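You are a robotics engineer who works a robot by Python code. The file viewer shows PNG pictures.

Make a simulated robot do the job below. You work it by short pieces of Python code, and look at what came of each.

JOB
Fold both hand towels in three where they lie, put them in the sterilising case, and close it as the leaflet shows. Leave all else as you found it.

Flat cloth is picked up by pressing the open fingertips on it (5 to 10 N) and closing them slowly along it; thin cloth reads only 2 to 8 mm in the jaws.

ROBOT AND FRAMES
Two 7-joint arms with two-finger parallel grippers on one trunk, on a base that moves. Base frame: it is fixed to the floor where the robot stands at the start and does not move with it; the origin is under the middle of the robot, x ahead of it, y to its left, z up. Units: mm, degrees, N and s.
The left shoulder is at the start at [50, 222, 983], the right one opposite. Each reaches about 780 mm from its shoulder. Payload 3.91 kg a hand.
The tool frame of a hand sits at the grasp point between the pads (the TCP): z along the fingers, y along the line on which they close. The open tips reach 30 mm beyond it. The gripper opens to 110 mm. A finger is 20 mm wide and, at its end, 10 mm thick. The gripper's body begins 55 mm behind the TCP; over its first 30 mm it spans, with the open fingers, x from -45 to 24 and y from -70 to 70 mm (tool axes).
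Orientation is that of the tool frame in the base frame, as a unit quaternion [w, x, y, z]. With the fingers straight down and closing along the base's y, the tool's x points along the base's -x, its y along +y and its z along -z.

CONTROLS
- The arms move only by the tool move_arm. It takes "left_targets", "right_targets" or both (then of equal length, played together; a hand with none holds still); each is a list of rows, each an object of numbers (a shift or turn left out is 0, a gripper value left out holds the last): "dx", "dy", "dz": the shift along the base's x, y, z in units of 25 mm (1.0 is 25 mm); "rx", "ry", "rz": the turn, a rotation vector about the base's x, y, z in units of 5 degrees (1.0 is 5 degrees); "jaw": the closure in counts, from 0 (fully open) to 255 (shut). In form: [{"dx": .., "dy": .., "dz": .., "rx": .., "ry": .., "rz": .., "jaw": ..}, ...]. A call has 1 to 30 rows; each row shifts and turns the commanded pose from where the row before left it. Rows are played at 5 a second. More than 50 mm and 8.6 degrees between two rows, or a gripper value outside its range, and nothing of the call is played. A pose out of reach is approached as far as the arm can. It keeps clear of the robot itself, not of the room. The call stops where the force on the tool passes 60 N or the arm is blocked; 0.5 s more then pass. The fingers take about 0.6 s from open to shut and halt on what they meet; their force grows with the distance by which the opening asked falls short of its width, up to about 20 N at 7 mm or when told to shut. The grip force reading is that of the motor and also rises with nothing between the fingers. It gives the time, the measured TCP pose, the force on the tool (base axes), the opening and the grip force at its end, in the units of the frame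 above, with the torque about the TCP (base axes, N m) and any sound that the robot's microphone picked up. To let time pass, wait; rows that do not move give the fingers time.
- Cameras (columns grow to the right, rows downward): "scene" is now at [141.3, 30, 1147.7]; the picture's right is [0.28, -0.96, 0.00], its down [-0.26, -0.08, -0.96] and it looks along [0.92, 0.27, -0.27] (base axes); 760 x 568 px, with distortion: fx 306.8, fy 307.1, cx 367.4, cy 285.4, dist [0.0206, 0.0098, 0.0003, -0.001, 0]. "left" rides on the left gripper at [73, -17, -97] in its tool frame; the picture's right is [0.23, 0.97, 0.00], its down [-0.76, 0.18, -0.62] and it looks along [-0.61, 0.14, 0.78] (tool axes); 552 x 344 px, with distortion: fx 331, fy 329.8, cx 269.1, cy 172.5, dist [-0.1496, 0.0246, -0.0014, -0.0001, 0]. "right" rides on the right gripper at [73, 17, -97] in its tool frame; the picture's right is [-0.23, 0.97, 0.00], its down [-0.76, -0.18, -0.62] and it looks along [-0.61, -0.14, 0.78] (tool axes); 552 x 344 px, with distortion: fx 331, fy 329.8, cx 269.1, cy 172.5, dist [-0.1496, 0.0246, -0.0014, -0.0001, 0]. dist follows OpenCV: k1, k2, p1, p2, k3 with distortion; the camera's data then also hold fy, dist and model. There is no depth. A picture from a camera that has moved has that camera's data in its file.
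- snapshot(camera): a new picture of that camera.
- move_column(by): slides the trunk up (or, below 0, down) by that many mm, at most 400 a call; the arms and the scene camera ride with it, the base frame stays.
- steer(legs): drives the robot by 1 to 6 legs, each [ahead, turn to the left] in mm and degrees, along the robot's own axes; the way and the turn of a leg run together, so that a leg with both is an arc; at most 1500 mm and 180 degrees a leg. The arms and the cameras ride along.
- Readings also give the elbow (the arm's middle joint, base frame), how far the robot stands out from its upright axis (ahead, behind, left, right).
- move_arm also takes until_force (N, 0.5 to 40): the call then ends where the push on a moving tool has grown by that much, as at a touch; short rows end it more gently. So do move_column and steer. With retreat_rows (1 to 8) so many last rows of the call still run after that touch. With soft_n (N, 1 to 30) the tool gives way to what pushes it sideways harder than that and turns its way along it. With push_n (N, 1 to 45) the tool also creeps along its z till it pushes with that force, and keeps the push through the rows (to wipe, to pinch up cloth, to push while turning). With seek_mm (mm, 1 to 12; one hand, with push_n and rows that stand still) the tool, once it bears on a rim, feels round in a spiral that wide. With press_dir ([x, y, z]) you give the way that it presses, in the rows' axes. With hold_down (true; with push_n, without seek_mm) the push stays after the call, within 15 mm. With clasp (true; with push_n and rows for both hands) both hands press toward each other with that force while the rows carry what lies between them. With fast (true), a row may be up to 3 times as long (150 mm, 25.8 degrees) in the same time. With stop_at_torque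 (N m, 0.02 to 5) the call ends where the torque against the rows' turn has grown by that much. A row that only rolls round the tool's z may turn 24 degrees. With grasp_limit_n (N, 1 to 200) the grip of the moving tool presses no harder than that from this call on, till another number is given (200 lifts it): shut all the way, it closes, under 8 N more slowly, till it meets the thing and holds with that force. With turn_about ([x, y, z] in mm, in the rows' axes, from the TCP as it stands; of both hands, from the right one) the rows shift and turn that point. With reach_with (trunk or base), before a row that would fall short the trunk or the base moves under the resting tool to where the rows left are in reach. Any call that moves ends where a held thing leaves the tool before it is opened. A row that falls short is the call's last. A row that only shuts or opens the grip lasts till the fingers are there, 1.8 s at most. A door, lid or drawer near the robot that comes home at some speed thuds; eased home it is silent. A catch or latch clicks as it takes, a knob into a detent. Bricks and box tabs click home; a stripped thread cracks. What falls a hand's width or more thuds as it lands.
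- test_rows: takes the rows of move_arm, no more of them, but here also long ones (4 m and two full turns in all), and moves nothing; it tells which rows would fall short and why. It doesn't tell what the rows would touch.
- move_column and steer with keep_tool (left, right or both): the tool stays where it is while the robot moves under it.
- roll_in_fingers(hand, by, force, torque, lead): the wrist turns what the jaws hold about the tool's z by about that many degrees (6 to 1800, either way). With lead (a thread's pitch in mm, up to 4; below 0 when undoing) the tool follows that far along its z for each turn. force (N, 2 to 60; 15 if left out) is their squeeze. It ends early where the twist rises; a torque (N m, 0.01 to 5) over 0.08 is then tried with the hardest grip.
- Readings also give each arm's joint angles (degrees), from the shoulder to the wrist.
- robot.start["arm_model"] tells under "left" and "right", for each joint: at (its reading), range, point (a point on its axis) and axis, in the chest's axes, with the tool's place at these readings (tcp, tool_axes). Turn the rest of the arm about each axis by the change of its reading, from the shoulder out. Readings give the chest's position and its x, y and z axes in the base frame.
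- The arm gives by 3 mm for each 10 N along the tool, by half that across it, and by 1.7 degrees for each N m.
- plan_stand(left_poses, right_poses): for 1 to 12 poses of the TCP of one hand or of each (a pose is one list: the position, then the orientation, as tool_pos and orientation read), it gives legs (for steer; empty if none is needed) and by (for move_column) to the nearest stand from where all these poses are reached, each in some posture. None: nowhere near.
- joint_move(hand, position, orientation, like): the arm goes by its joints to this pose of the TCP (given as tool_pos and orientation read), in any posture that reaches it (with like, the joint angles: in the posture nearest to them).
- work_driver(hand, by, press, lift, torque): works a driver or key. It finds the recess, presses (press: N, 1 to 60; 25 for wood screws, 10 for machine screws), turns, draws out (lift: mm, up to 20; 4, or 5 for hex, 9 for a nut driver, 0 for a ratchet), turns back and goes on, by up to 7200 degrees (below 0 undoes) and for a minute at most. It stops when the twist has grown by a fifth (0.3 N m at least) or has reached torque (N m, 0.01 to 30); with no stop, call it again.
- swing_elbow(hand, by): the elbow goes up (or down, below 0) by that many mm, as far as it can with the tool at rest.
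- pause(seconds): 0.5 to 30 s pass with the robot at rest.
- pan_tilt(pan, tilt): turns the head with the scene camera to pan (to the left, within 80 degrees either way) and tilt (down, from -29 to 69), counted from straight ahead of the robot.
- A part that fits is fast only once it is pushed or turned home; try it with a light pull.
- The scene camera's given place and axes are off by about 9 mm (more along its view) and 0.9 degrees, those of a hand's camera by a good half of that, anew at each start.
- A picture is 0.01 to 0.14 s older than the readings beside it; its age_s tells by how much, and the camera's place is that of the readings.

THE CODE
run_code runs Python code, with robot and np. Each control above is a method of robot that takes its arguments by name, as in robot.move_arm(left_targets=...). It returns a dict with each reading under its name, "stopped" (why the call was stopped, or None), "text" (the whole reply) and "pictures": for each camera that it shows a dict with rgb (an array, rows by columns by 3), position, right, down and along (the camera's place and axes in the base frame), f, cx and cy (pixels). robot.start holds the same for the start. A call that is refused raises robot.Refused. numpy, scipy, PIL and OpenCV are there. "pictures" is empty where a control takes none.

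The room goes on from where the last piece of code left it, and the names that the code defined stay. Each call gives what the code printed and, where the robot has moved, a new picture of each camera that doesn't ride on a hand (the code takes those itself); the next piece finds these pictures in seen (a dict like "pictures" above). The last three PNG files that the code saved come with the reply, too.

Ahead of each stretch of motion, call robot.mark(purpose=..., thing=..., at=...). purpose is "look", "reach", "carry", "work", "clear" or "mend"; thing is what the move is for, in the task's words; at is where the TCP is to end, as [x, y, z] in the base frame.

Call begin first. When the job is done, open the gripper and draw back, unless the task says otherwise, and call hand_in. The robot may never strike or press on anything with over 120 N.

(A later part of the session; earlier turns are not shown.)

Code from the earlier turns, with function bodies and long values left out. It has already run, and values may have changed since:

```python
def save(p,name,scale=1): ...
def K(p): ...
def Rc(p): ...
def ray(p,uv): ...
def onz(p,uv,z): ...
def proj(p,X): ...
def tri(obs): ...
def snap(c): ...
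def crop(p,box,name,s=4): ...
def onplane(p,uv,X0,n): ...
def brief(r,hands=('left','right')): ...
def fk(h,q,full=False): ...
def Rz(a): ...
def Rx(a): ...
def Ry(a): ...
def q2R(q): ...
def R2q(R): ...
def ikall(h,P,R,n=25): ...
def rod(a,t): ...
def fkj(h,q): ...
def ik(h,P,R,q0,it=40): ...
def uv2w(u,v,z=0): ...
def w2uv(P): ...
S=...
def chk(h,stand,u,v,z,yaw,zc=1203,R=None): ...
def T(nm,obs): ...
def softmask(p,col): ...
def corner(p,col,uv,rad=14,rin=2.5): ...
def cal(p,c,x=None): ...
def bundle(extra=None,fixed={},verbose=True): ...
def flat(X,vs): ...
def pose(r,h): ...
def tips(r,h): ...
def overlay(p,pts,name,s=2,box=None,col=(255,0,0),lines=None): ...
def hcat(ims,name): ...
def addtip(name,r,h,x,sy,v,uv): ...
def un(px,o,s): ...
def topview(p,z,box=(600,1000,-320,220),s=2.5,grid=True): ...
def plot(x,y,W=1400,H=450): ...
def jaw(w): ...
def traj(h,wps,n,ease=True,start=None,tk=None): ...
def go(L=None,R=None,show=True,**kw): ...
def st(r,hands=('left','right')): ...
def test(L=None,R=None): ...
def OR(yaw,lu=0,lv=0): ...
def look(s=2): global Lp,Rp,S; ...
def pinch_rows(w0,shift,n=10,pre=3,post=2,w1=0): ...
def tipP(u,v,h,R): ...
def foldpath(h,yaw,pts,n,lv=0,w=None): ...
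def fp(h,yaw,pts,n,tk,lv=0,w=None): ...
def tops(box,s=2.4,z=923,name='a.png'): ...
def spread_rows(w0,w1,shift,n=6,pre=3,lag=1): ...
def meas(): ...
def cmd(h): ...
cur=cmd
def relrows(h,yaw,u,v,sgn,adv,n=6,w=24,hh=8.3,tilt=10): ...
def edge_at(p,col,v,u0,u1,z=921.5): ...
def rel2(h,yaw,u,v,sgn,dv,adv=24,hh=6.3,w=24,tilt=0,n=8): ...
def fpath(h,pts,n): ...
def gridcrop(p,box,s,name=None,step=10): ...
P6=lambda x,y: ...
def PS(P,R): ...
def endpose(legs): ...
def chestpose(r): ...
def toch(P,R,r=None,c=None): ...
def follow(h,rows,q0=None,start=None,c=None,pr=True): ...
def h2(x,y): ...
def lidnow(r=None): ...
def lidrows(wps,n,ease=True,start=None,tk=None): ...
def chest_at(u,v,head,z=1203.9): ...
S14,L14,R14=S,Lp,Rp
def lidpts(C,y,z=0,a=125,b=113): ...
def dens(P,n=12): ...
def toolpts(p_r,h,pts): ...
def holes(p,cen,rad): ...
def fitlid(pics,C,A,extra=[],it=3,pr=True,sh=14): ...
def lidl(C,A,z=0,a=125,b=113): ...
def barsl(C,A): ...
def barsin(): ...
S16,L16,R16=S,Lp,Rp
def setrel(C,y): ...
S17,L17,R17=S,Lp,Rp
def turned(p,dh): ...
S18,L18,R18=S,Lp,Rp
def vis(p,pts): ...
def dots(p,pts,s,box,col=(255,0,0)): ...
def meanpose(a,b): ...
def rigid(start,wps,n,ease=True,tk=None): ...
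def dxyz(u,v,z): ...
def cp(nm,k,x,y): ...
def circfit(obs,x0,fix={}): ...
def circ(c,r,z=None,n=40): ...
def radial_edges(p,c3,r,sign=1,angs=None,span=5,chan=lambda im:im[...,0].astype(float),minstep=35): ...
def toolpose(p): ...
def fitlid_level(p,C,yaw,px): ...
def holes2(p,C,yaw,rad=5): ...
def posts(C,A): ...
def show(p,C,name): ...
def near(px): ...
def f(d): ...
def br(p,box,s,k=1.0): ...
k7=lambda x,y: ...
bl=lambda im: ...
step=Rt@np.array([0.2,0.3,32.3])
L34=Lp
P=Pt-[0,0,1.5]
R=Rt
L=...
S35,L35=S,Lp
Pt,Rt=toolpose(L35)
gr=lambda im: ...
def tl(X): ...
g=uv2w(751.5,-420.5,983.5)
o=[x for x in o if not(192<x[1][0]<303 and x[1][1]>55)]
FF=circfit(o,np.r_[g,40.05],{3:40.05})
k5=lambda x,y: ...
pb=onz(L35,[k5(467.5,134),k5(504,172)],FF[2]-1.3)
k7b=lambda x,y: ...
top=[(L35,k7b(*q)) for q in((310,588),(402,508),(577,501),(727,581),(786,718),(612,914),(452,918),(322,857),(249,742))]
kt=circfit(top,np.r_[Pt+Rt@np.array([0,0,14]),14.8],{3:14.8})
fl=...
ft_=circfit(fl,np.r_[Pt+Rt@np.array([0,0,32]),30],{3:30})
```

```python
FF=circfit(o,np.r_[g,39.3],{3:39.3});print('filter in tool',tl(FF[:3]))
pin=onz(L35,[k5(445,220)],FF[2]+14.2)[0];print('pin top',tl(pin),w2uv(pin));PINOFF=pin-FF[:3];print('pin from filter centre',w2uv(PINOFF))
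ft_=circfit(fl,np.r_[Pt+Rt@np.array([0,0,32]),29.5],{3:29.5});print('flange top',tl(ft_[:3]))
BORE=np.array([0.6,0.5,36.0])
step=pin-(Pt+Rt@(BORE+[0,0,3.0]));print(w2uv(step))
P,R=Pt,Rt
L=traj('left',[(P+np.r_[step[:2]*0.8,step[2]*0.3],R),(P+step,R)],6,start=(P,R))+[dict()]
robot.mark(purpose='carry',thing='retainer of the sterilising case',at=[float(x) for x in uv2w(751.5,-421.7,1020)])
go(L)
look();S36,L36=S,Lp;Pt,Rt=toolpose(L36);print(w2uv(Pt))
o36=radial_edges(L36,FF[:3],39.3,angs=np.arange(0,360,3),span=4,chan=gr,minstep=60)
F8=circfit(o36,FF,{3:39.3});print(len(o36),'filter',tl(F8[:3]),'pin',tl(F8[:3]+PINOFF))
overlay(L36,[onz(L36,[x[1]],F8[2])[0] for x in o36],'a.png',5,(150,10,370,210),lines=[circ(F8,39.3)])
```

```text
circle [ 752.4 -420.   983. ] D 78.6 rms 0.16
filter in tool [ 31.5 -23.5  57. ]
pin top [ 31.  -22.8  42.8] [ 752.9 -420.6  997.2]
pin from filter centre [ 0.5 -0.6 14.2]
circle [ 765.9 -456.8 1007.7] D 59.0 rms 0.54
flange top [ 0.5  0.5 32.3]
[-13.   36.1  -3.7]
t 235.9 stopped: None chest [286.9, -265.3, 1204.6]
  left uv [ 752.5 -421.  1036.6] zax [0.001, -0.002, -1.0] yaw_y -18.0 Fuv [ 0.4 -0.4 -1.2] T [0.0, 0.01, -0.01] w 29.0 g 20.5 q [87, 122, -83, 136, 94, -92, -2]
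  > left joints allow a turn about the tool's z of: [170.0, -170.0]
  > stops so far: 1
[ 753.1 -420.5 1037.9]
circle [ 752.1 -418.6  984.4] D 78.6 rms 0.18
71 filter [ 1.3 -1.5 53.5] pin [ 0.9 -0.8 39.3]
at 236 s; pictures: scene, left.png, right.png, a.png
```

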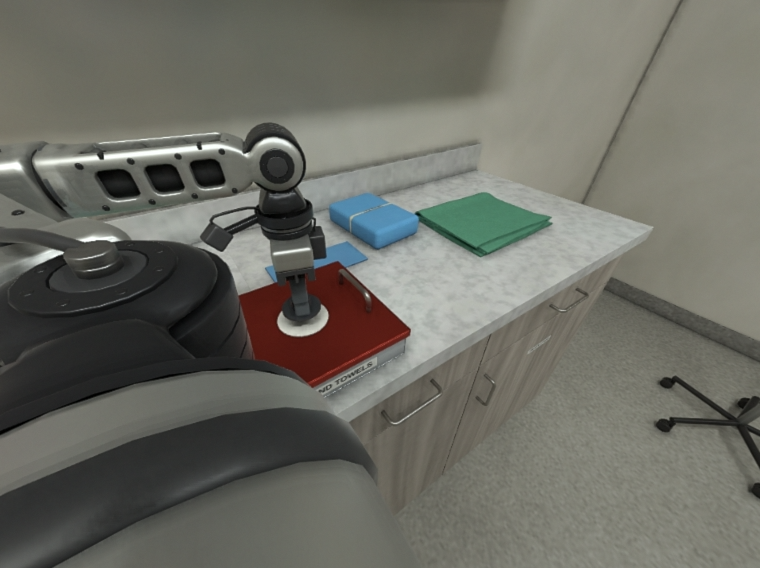

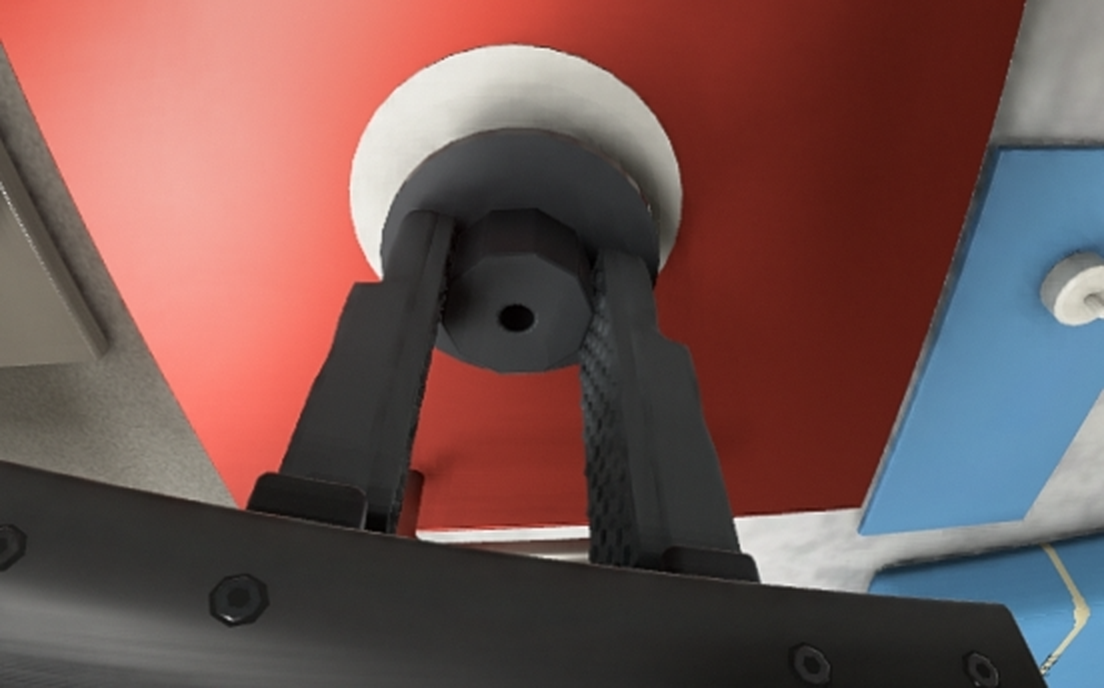

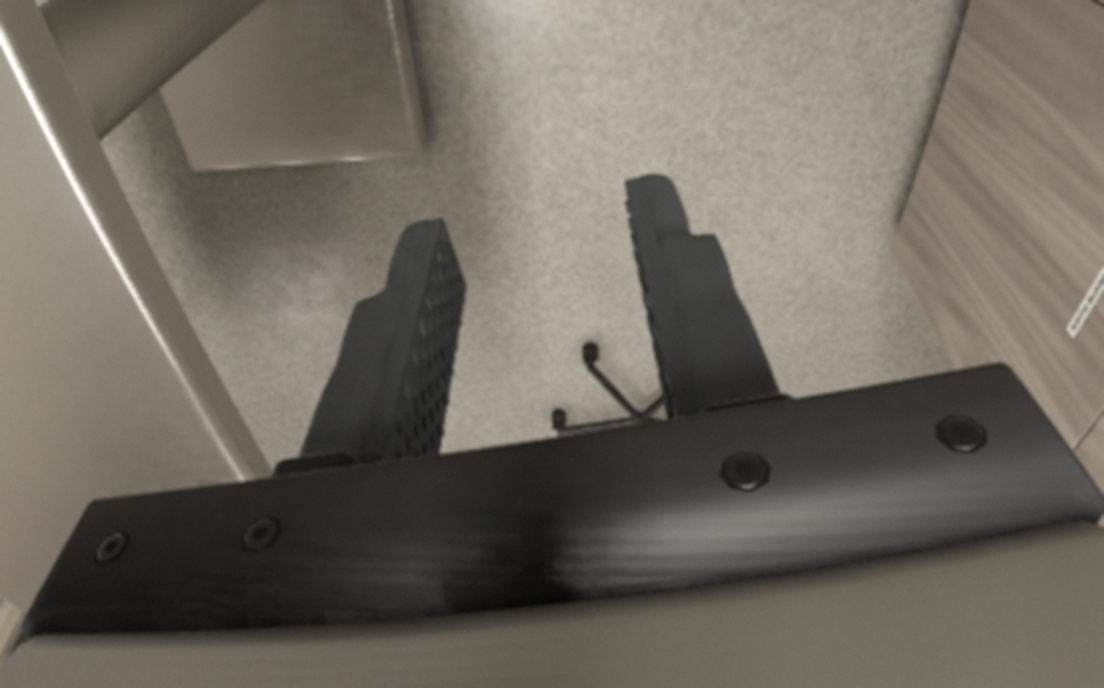

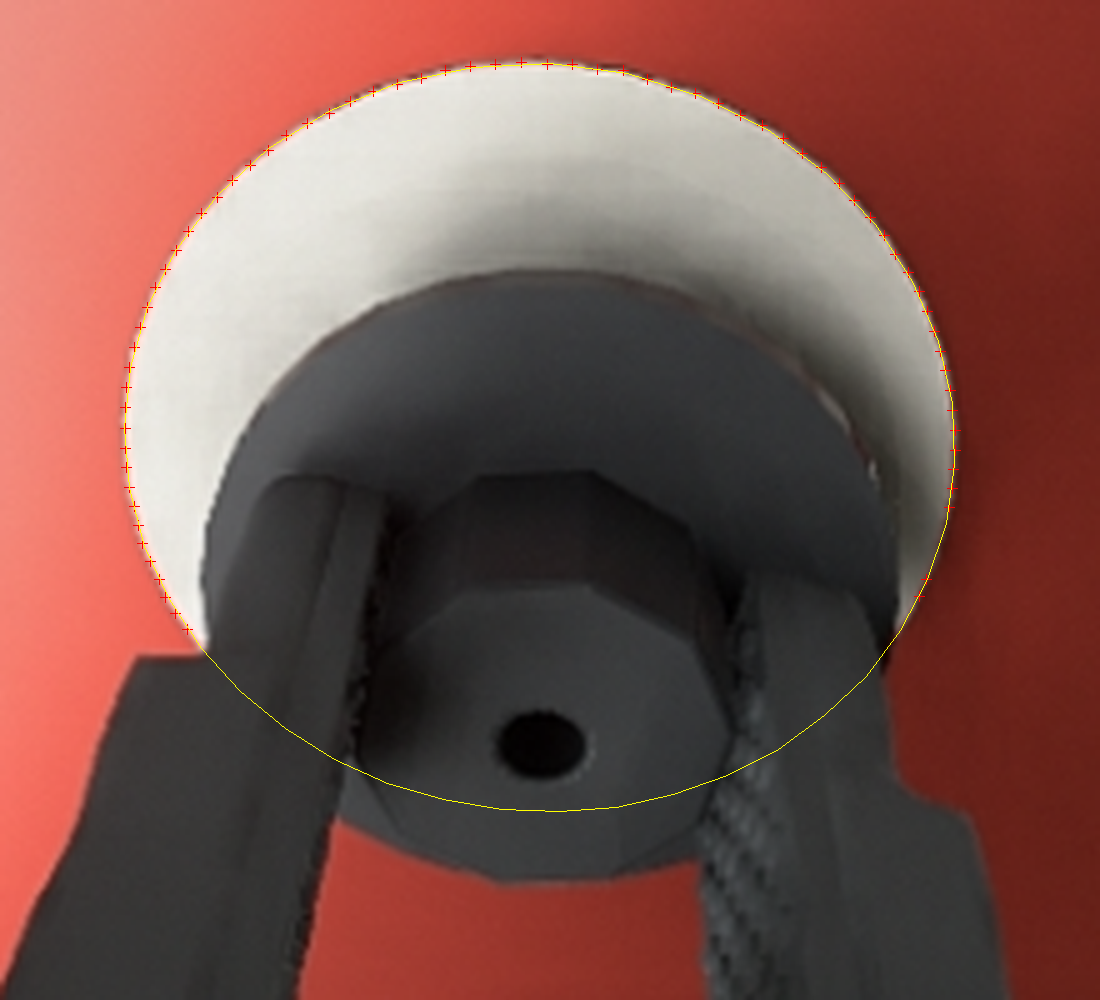

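```python
def dtool(x,y,z): return dict(zip(('dx','dy','dz'),map(float,Rt@np.array([x,y,z])/25)))
robot.mark(purpose='work',thing='retainer of the sterilising case',at=[float(x) for x in uv2w(751.5,-421,1019)])
go([dtool(0.25,-1.3,0.8),dtool(0,0,1.2)]+[dtool(0,0,2.2)]*8,until_force=7)
look();L37=Lp;Pt,Rt=toolpose(L37);print(w2uv(Pt))
def filt(p):
    o=radial_edges(p,FF[:3],39.3,angs=np.arange(0,360,3),span=4,chan=gr,minstep=60);F=circfit(o,FF,{3:39.3});print(len(o),'filter',tl(F[:3]),'pin',tl(F[:3]+PINOFF));return F
F9=filt(L37)
```

```text
t 238.6 stopped: stopped in row 10 (left hand): the force on the tool changed by as much as was asked; the commanded pose now lies on the row's line, as far along as the tool got chest [286.9, -265.4, 1204.5]
  left uv [ 750.6 -421.  1020.4] zax [0.001, -0.002, -1.0] yaw_y -18.0 Fuv [-0.8  0.6  1.4] T [-0.04, -0.03, -0.01] w 29.0 g 20.1 q [86, 122, -86, 137, 92, -89, -2]
  > left joints allow a turn about the tool's z of: [170.0, -170.0]
  > stops so far: 1
  > stopped in row 10 (left hand): the force on the tool changed by as much as was asked; the commanded pose now lies on the row's line, as far along as the tool got
[ 752.9 -422.4 1021. ]
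circle [ 753.4 -420.8  983. ] D 78.6 rms 0.37
96 filter [ 1.6  0.1 38.1] pin [ 1.2  0.8 23.9]
at 239 s; pictures: scene, left.png, right.png
```

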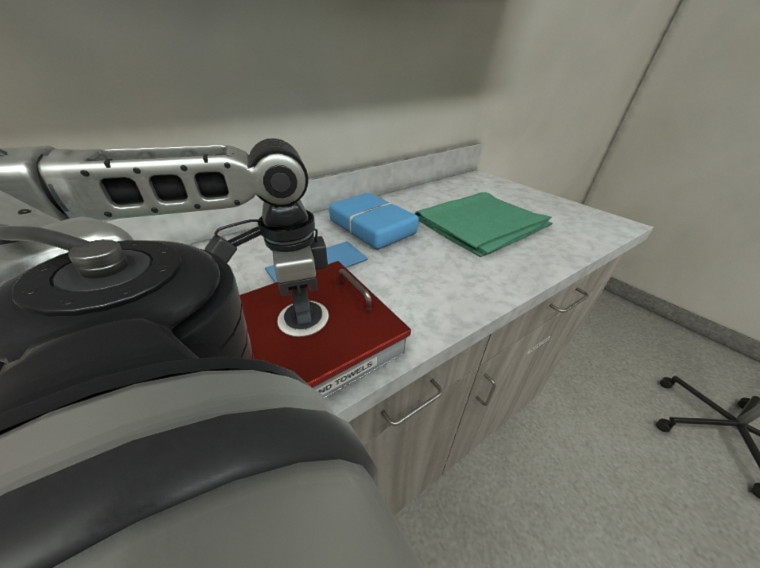

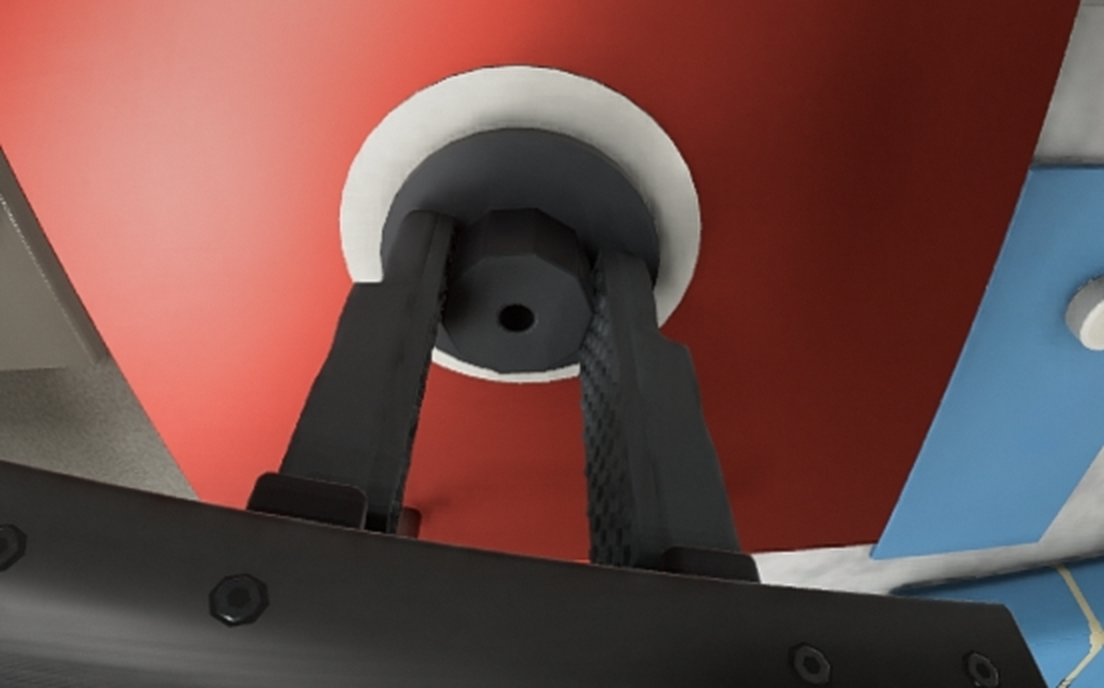

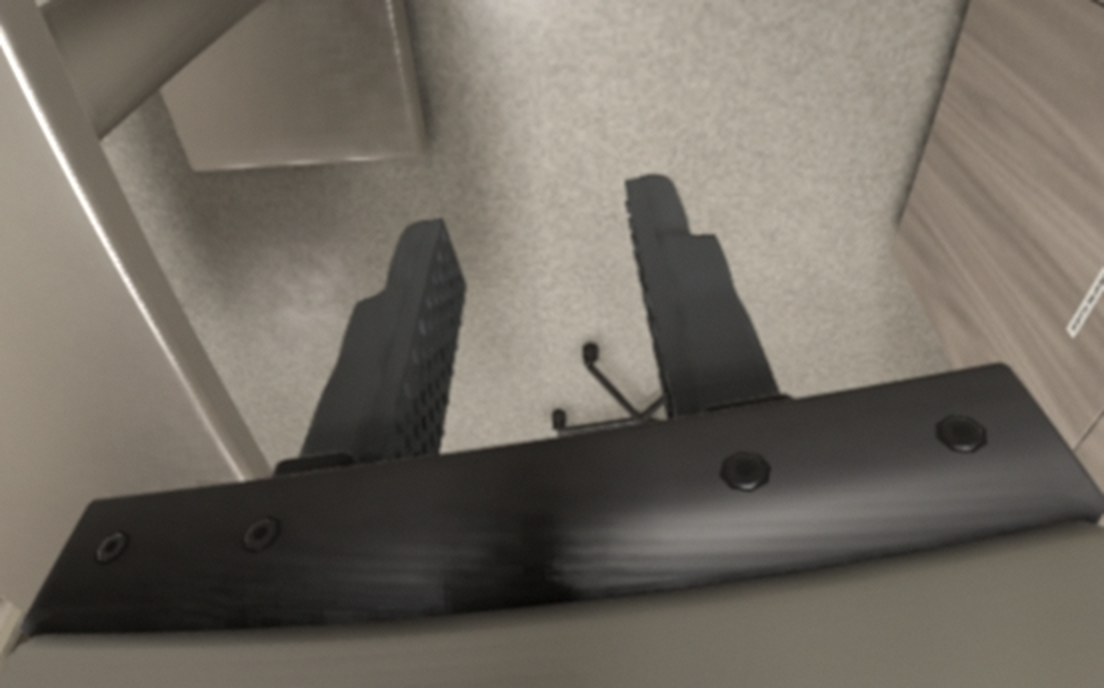

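```python
robot.mark(purpose='work',thing='retainer of the sterilising case',at=[float(x) for x in uv2w(751.5,-421,1018.5)])
go([dict()]*7,push_n=30)
look();L38=Lp;Pt,Rt=toolpose(L38);print(w2uv(Pt));F10=filt(L38)
hcat([br(L37,(160,20,360,205),3,1.5),br(L38,(160,20,360,205),3,1.5)],'a.png')
```

```text
t 240.2 stopped: None chest [285.5, -263.5, 1204.0]
  left uv [ 750.6 -420.9 1020.4] zax [-0.0, -0.003, -1.0] yaw_y -17.8 Fuv [ 2.5  2.  30. ] T [0.18, 0.13, -0.04] w 29.0 g 19.8 q [85, 122, -86, 136, 92, -88, -2]
  > left_mean force: [2.02, 1.33, 25.45]
  > right_mean force: [-0.12, -0.15, -0.02]
  > left joints allow a turn about the tool's z of: [170.0, -170.0]
  > stops so far: 1
[ 752.3 -421.3 1021.5]
circle [ 752.9 -419.8  983.3] D 78.6 rms 0.39
95 filter [ 1.6  0.1 38.1] pin [ 1.2  0.8 23.9]
at 240 s; pictures: scene, left.png, right.png, a.png
```

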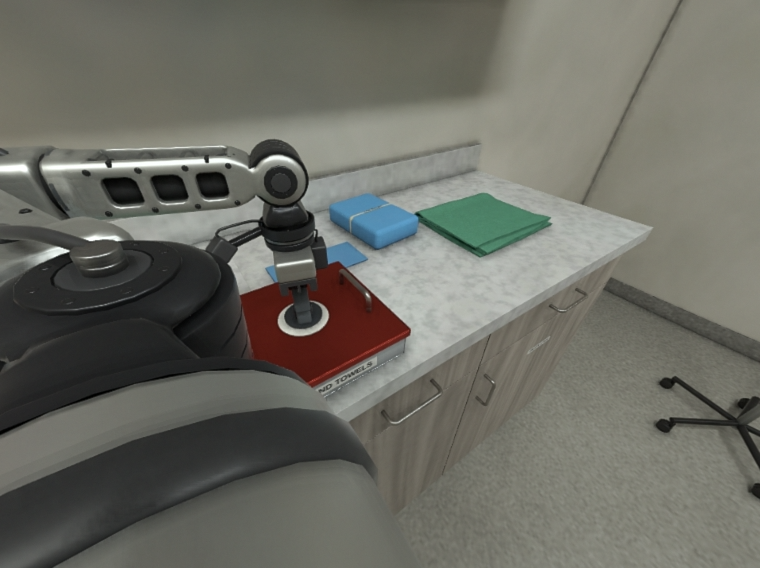

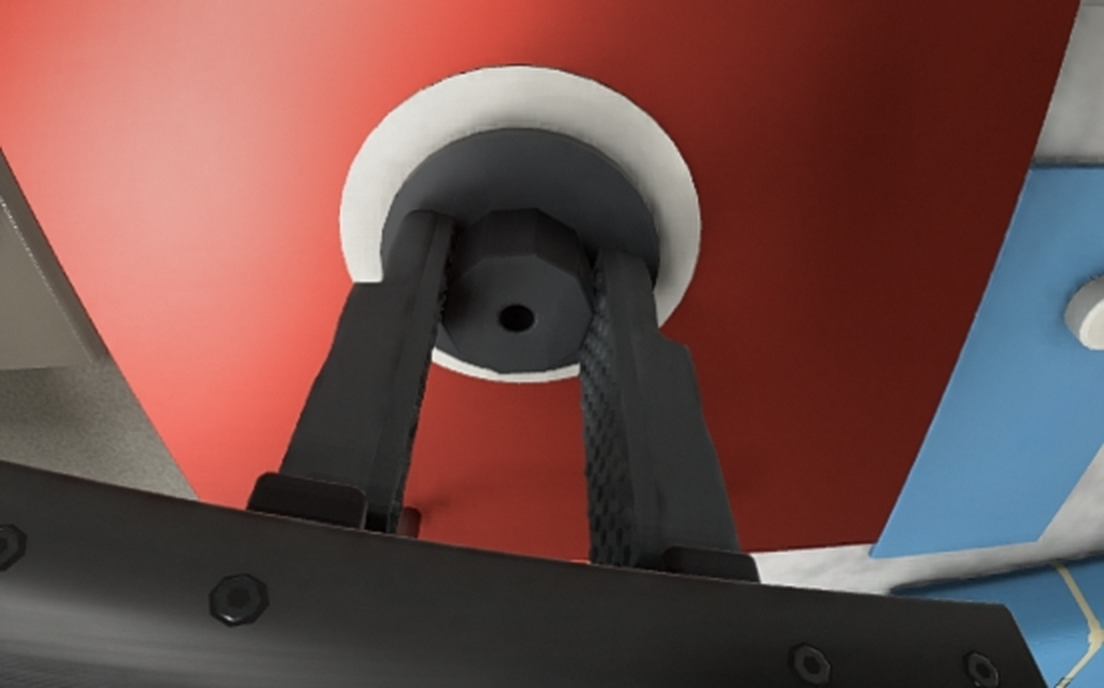

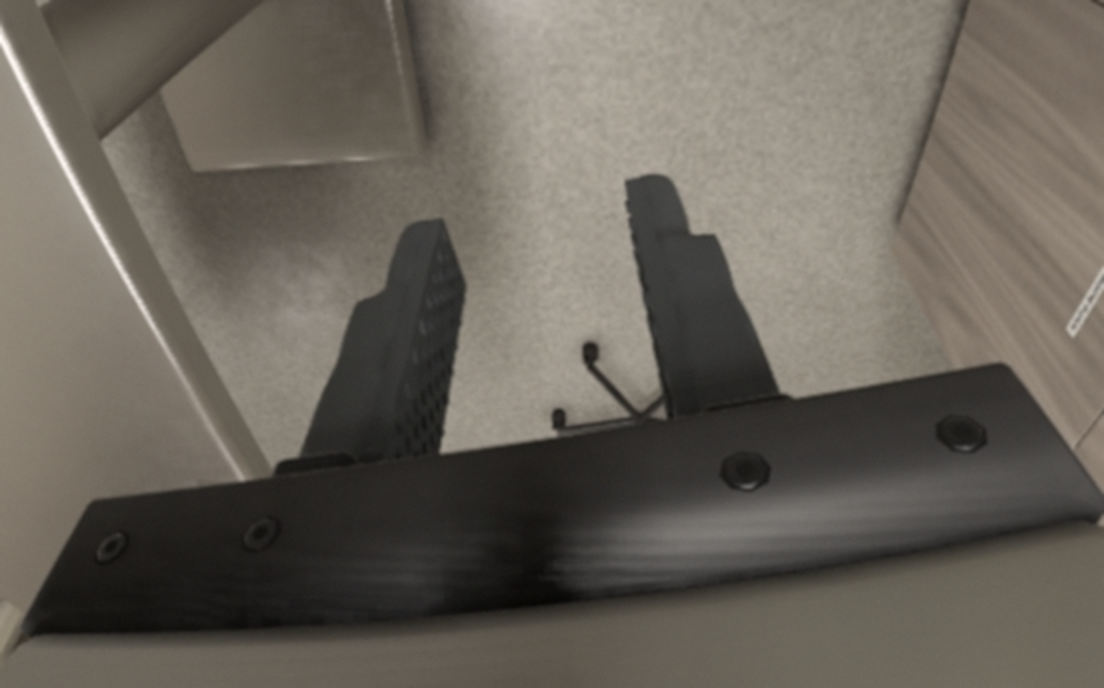

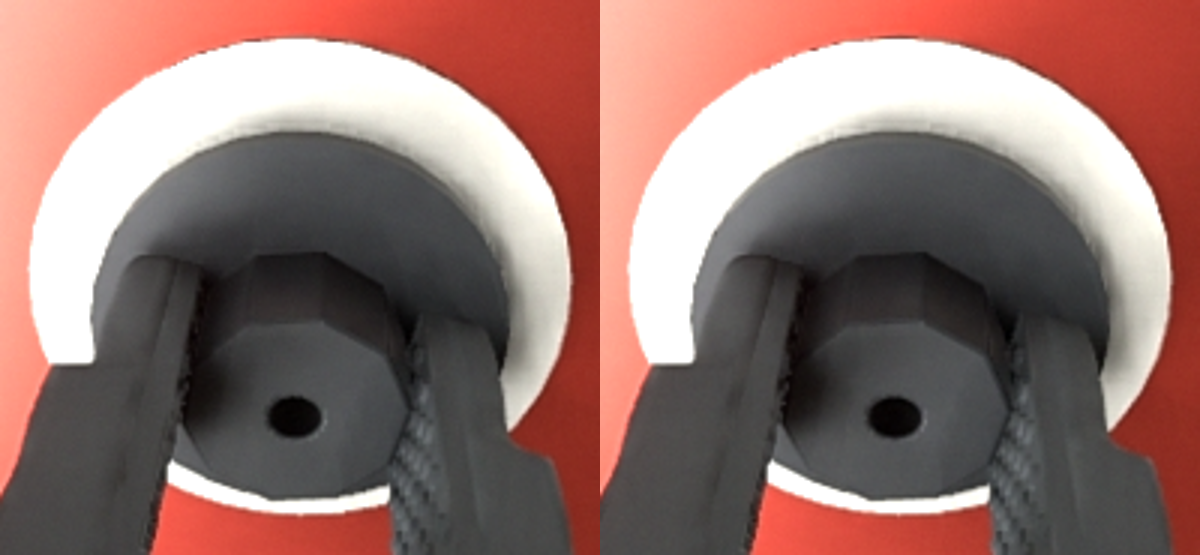

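```python
robot.mark(purpose='work',thing='retainer of the sterilising case',at=[float(x) for x in uv2w(751.5,-421,1021.5)])
go([dxyz(-0.3,-0.2,4),dxyz(-0.3,-0.2,4),dxyz(0,0,2.5),dict(),dict(),dict()])
look();L39=Lp;Pt,Rt=toolpose(L39);print(w2uv(Pt));F11=filt(L39)
```

```text
t 241.4 stopped: None chest [287.9, -265.0, 1205.5]
  left uv [ 750.3 -423.1 1019.7] zax [0.0, 0.0, -1.0] yaw_y -17.8 Fuv [-0.1 -0.  -0.8] T [-0.02, 0.0, -0.02] w 29.0 g 19.7 q [85, 122, -85, 137, 92, -88, -2]
  > left_mean force: [0.41, 0.19, -0.95]
  > right_mean force: [-0.25, 0.34, 0.19]
  > left joints allow a turn about the tool's z of: [170.0, -170.0]
  > stops so far: 1
[ 752.4 -421.6 1022.1]
circle [ 752.9 -420.   984.1] D 78.6 rms 0.3
96 filter [ 1.6  0.1 38.1] pin [ 1.2  0.8 23.9]
at 241 s; pictures: scene, left.png, right.png
```

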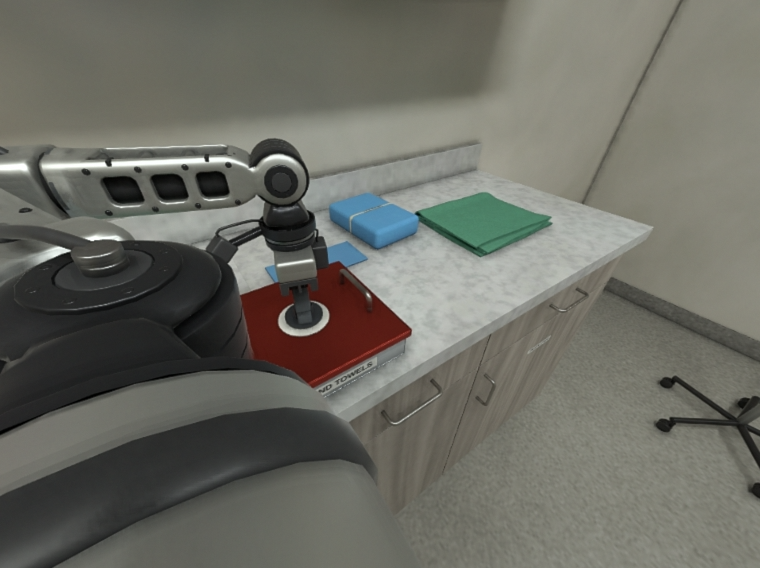

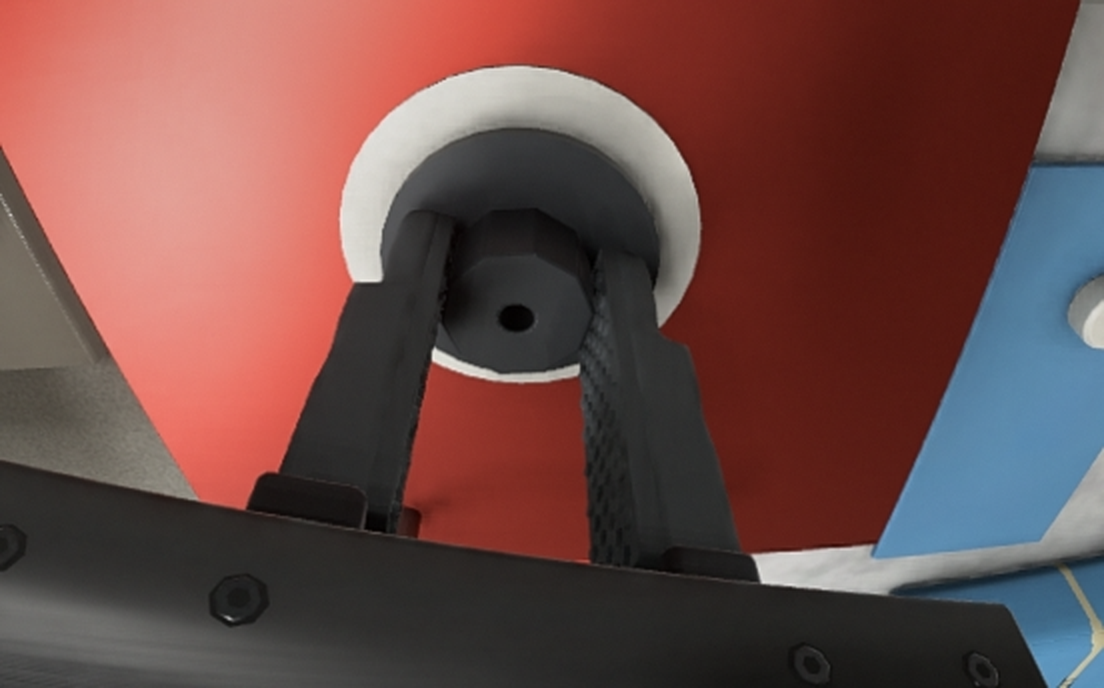

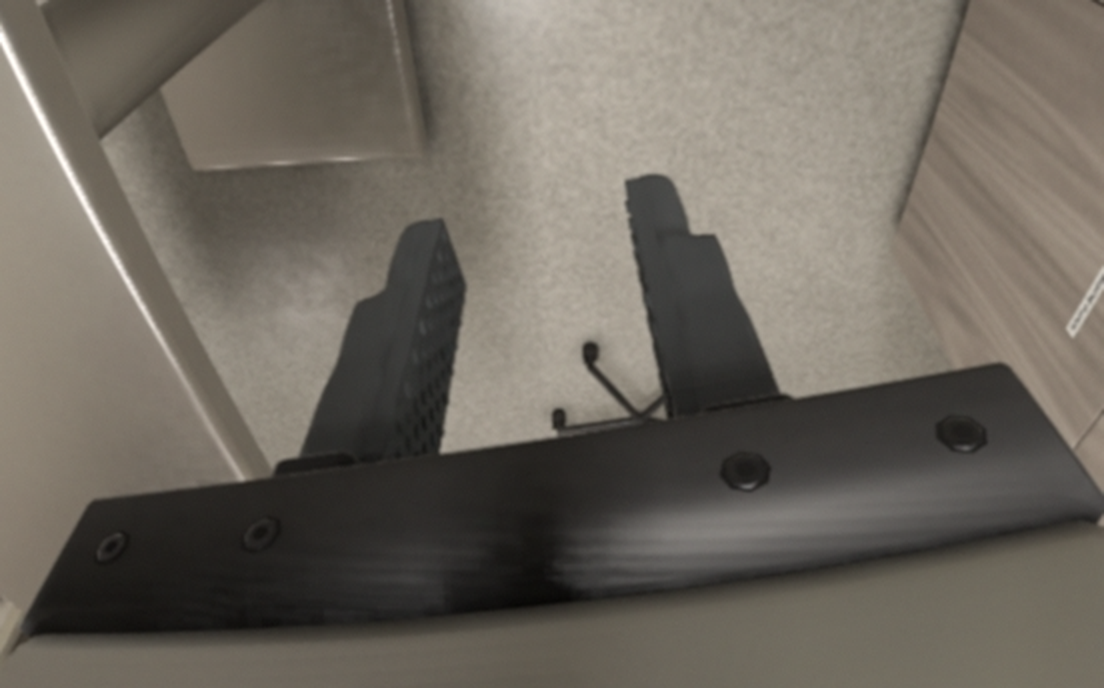

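```python
go([dxyz(0,0,1.0),dxyz(0,0,1.0),dict(),dict(),dict()])
look();L40=Lp;Pt,Rt=toolpose(L40);print(w2uv(Pt));F12=filt(L40)
hcat([br(L39,(160,20,552,300),2,1.3),br(L40,(160,20,552,300),2,1.3)],'a.png')
```

```text
t 242.5 stopped: None chest [287.9, -265.0, 1205.6]
  left uv [ 750.3 -422.5 1023.4] zax [0.0, 0.0, -1.0] yaw_y -18.0 Fuv [-0.2  0.1 -0.1] T [-0.03, 0.02, -0.01] w 29.0 g 19.8 q [85, 122, -85, 137, 93, -89, -2]
  > left_mean force: [0.0, -0.27, -0.51]
  > right_mean force: [0.19, -0.28, 0.32]
  > left joints allow a turn about the tool's z of: [170.0, -170.0]
  > stops so far: 1
[ 750.6 -421.3 1025. ]
circle [ 751.2 -419.6  984.6] D 78.6 rms 0.54
90 filter [ 1.7  0.1 40.4] pin [ 1.3  0.8 26.2]
at 243 s; pictures: scene, left.png, right.png, a.png
```

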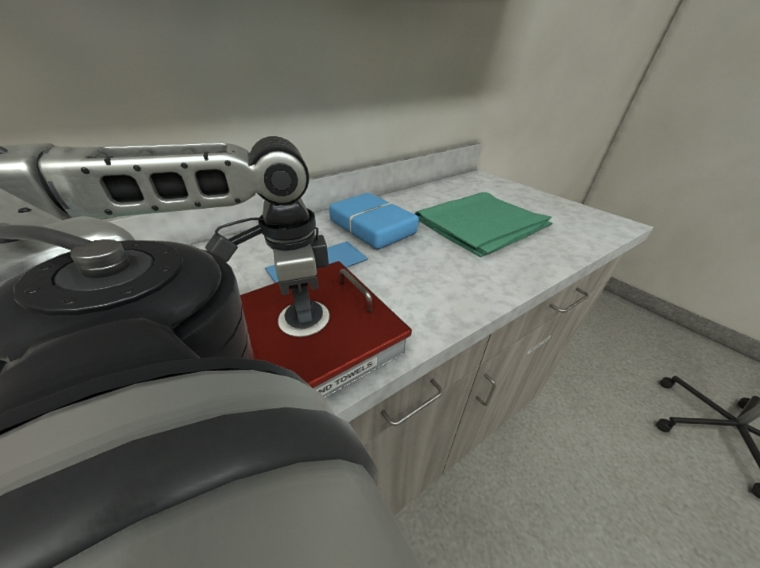

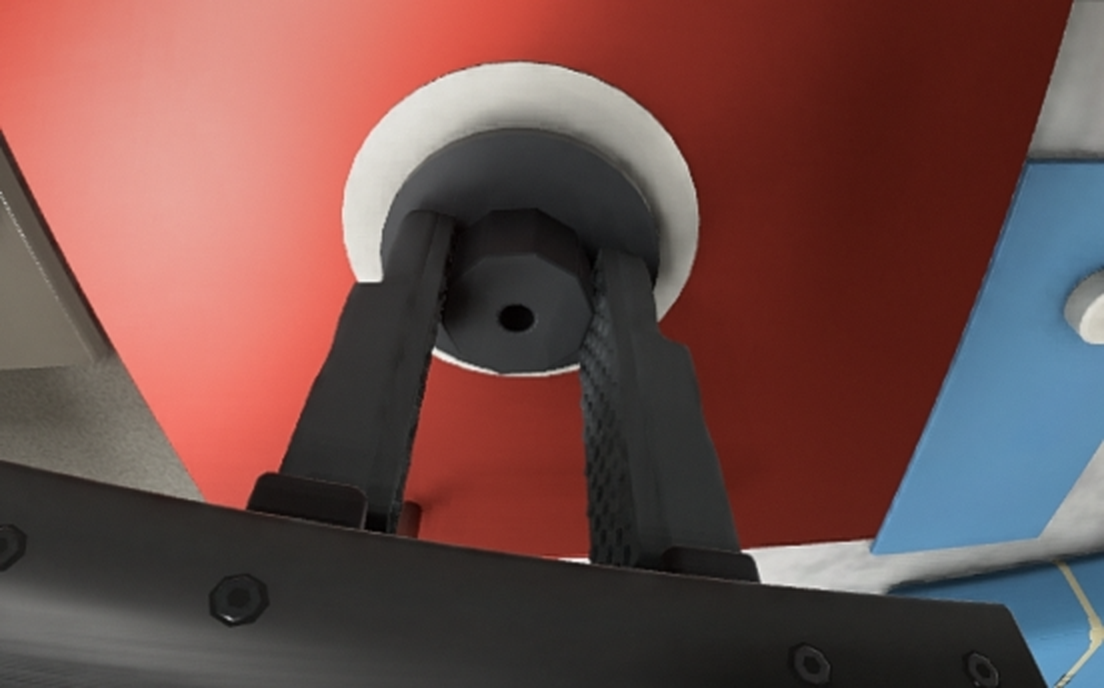

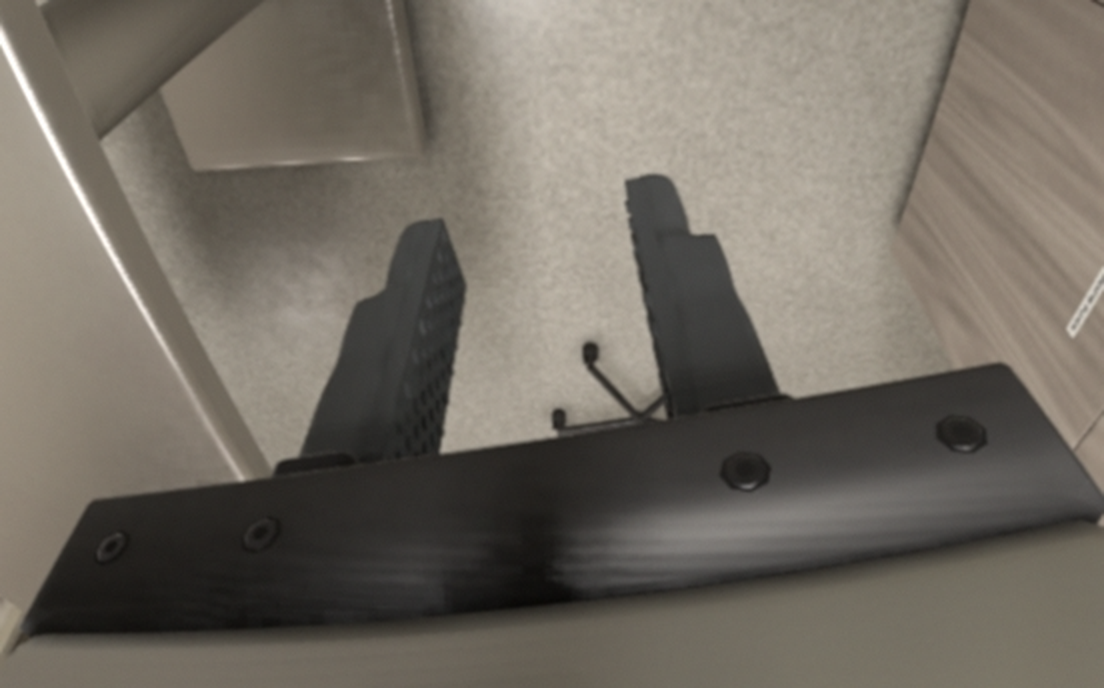

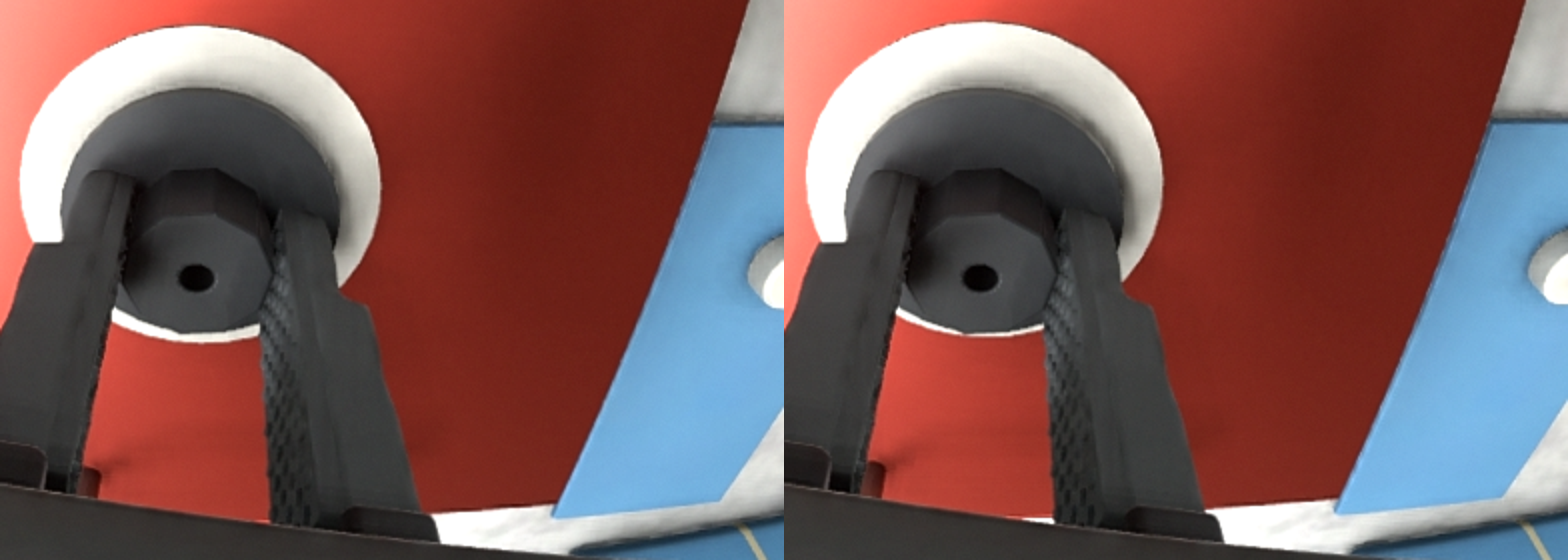

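```python
hcat([br(R17,(0,10,150,215),5),br(R14,(0,0,170,170),5)],'a.png')
hcat([br(L17,(430,225,552,310),7),br(L16,(445,235,535,310),7)],'b.png')
hcat([br(S18,(0,120,270,260),5)],'c.png')
```

```text
at 243 s; pictures: a.png, b.png, c.png
```

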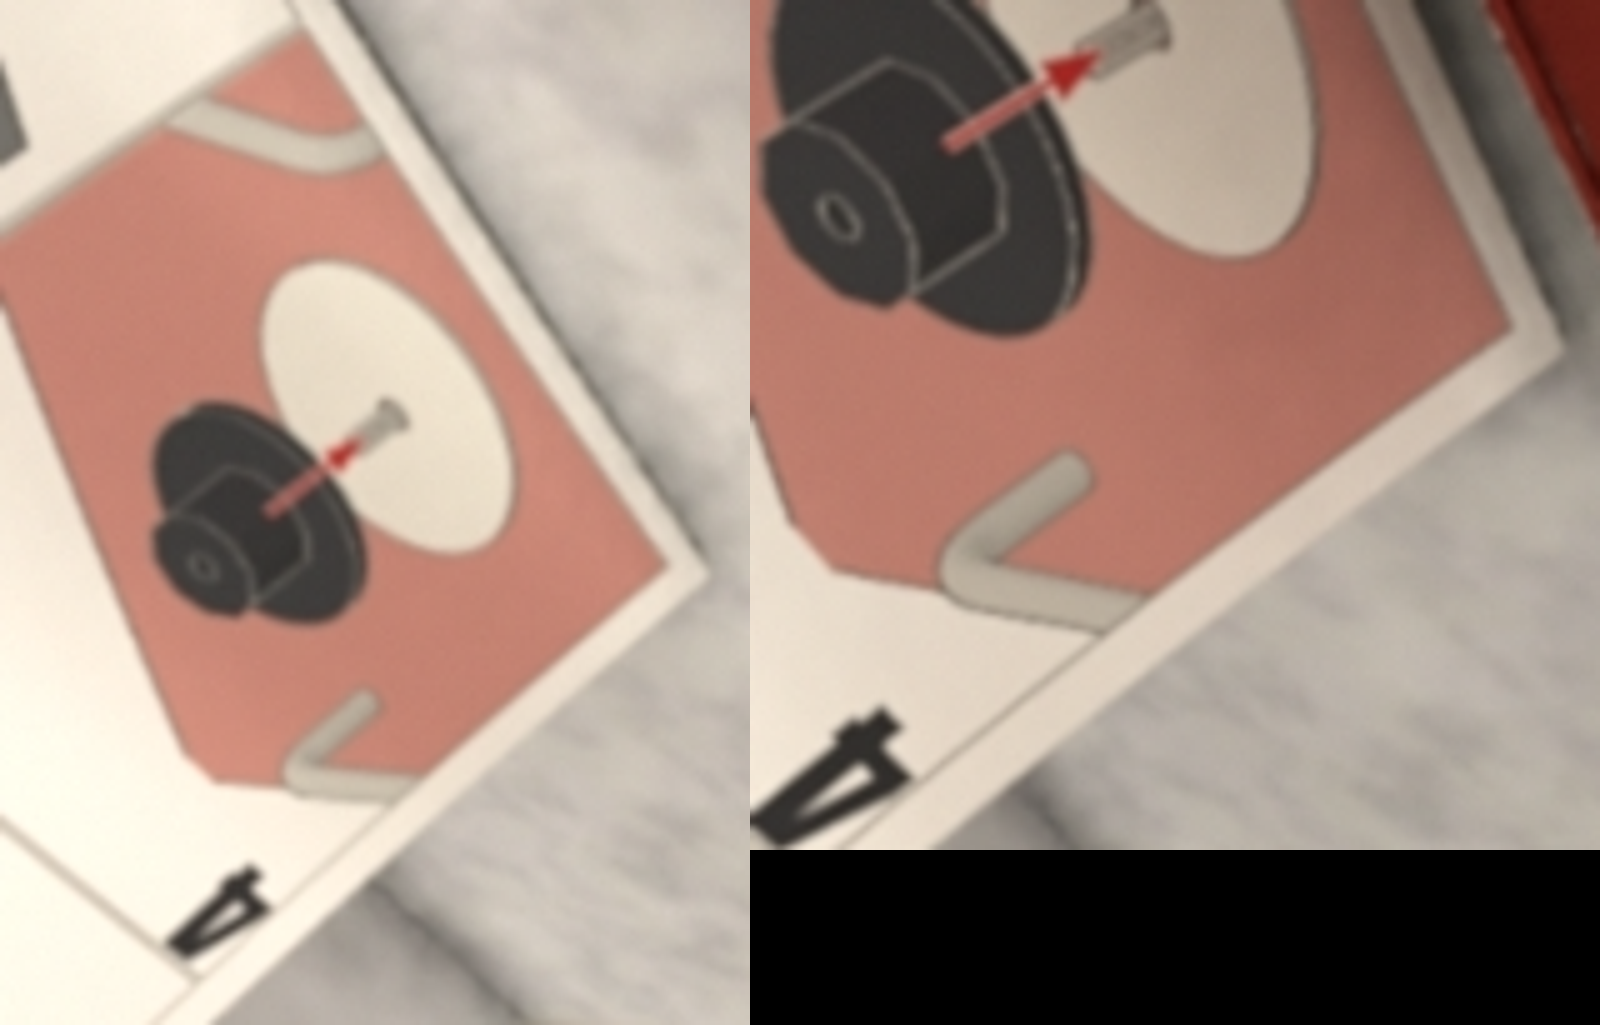

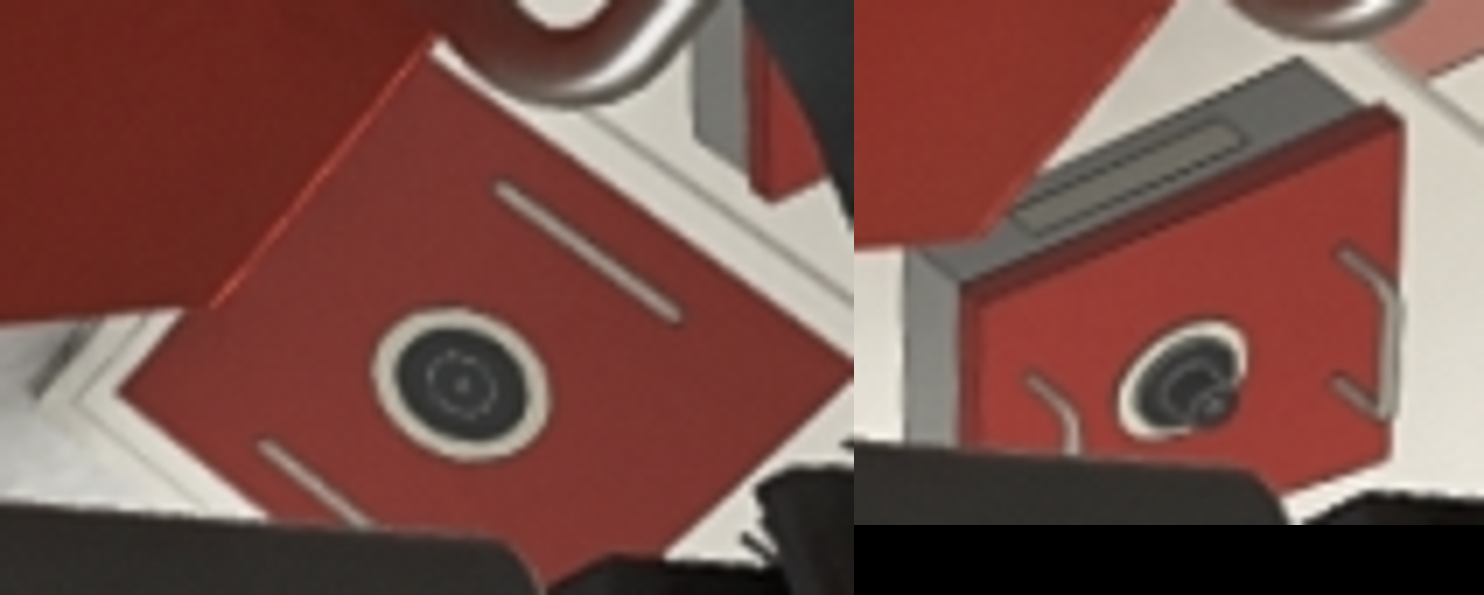

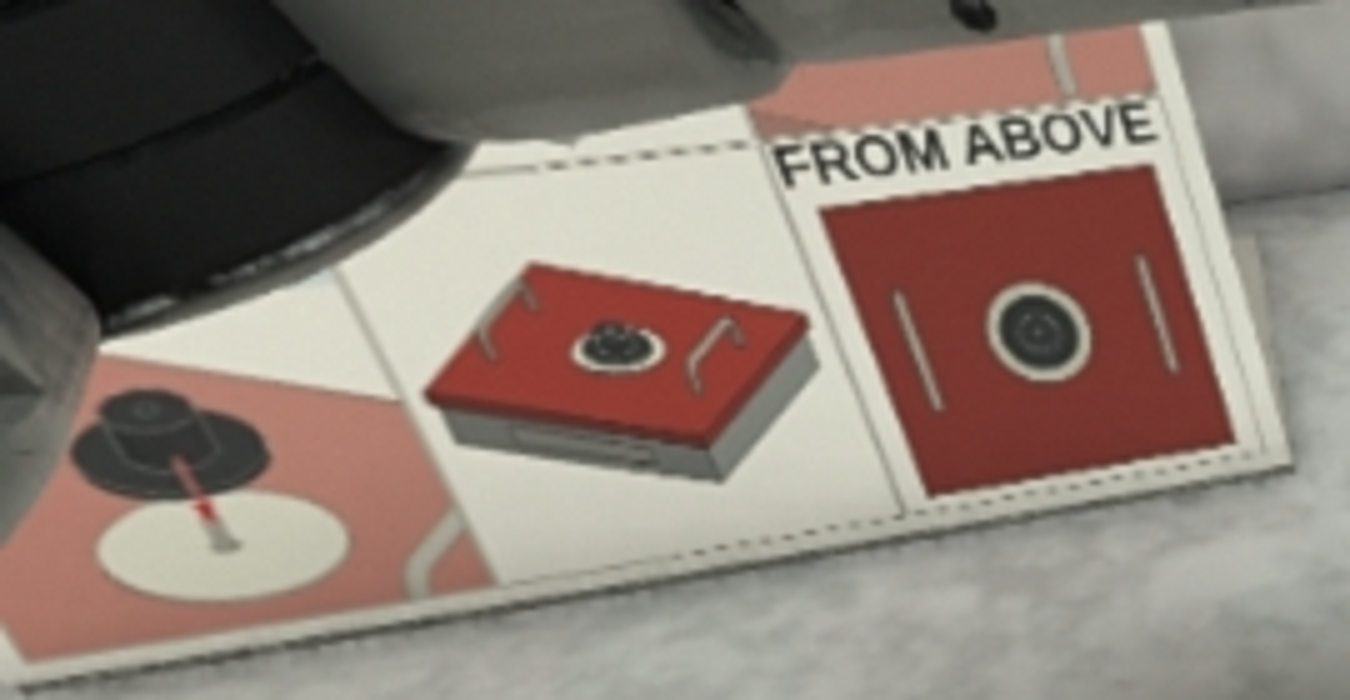

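```python
robot.mark(purpose='work',thing='retainer of the sterilising case',at=[float(x) for x in uv2w(751.5,-421.5,1036)])
go([dxyz(0,0,3),dxyz(0,0,5),dxyz(0,0,4),dict()])
look();L41=Lp;Pt,Rt=toolpose(L41);print(w2uv(Pt));F13=filt(L41)
hcat([br(L36,(160,10,360,205),3,1.5),br(L41,(160,10,360,205),3,1.5)],'a.png')
```

```text
t 243.7 stopped: None chest [287.9, -265.0, 1205.5]
  left uv [ 749.8 -422.2 1034.4] zax [-0.002, -0.001, -1.0] yaw_y -17.9 Fuv [ 0.1  0.6 -0.2] T [0.01, -0.02, -0.02] w 29.0 g 20.3 q [86, 122, -82, 137, 95, -91, -2]
  > left joints allow a turn about the tool's z of: [170.0, -170.0]
  > stops so far: 1
[ 750.3 -422.3 1035.9]
circle [ 751.5 -421.2  984.2] D 78.6 rms 0.18
78 filter [ 1.4  0.7 51.7] pin [ 0.9  1.5 37.5]
at 244 s; pictures: scene, left.png, right.png, a.png
```

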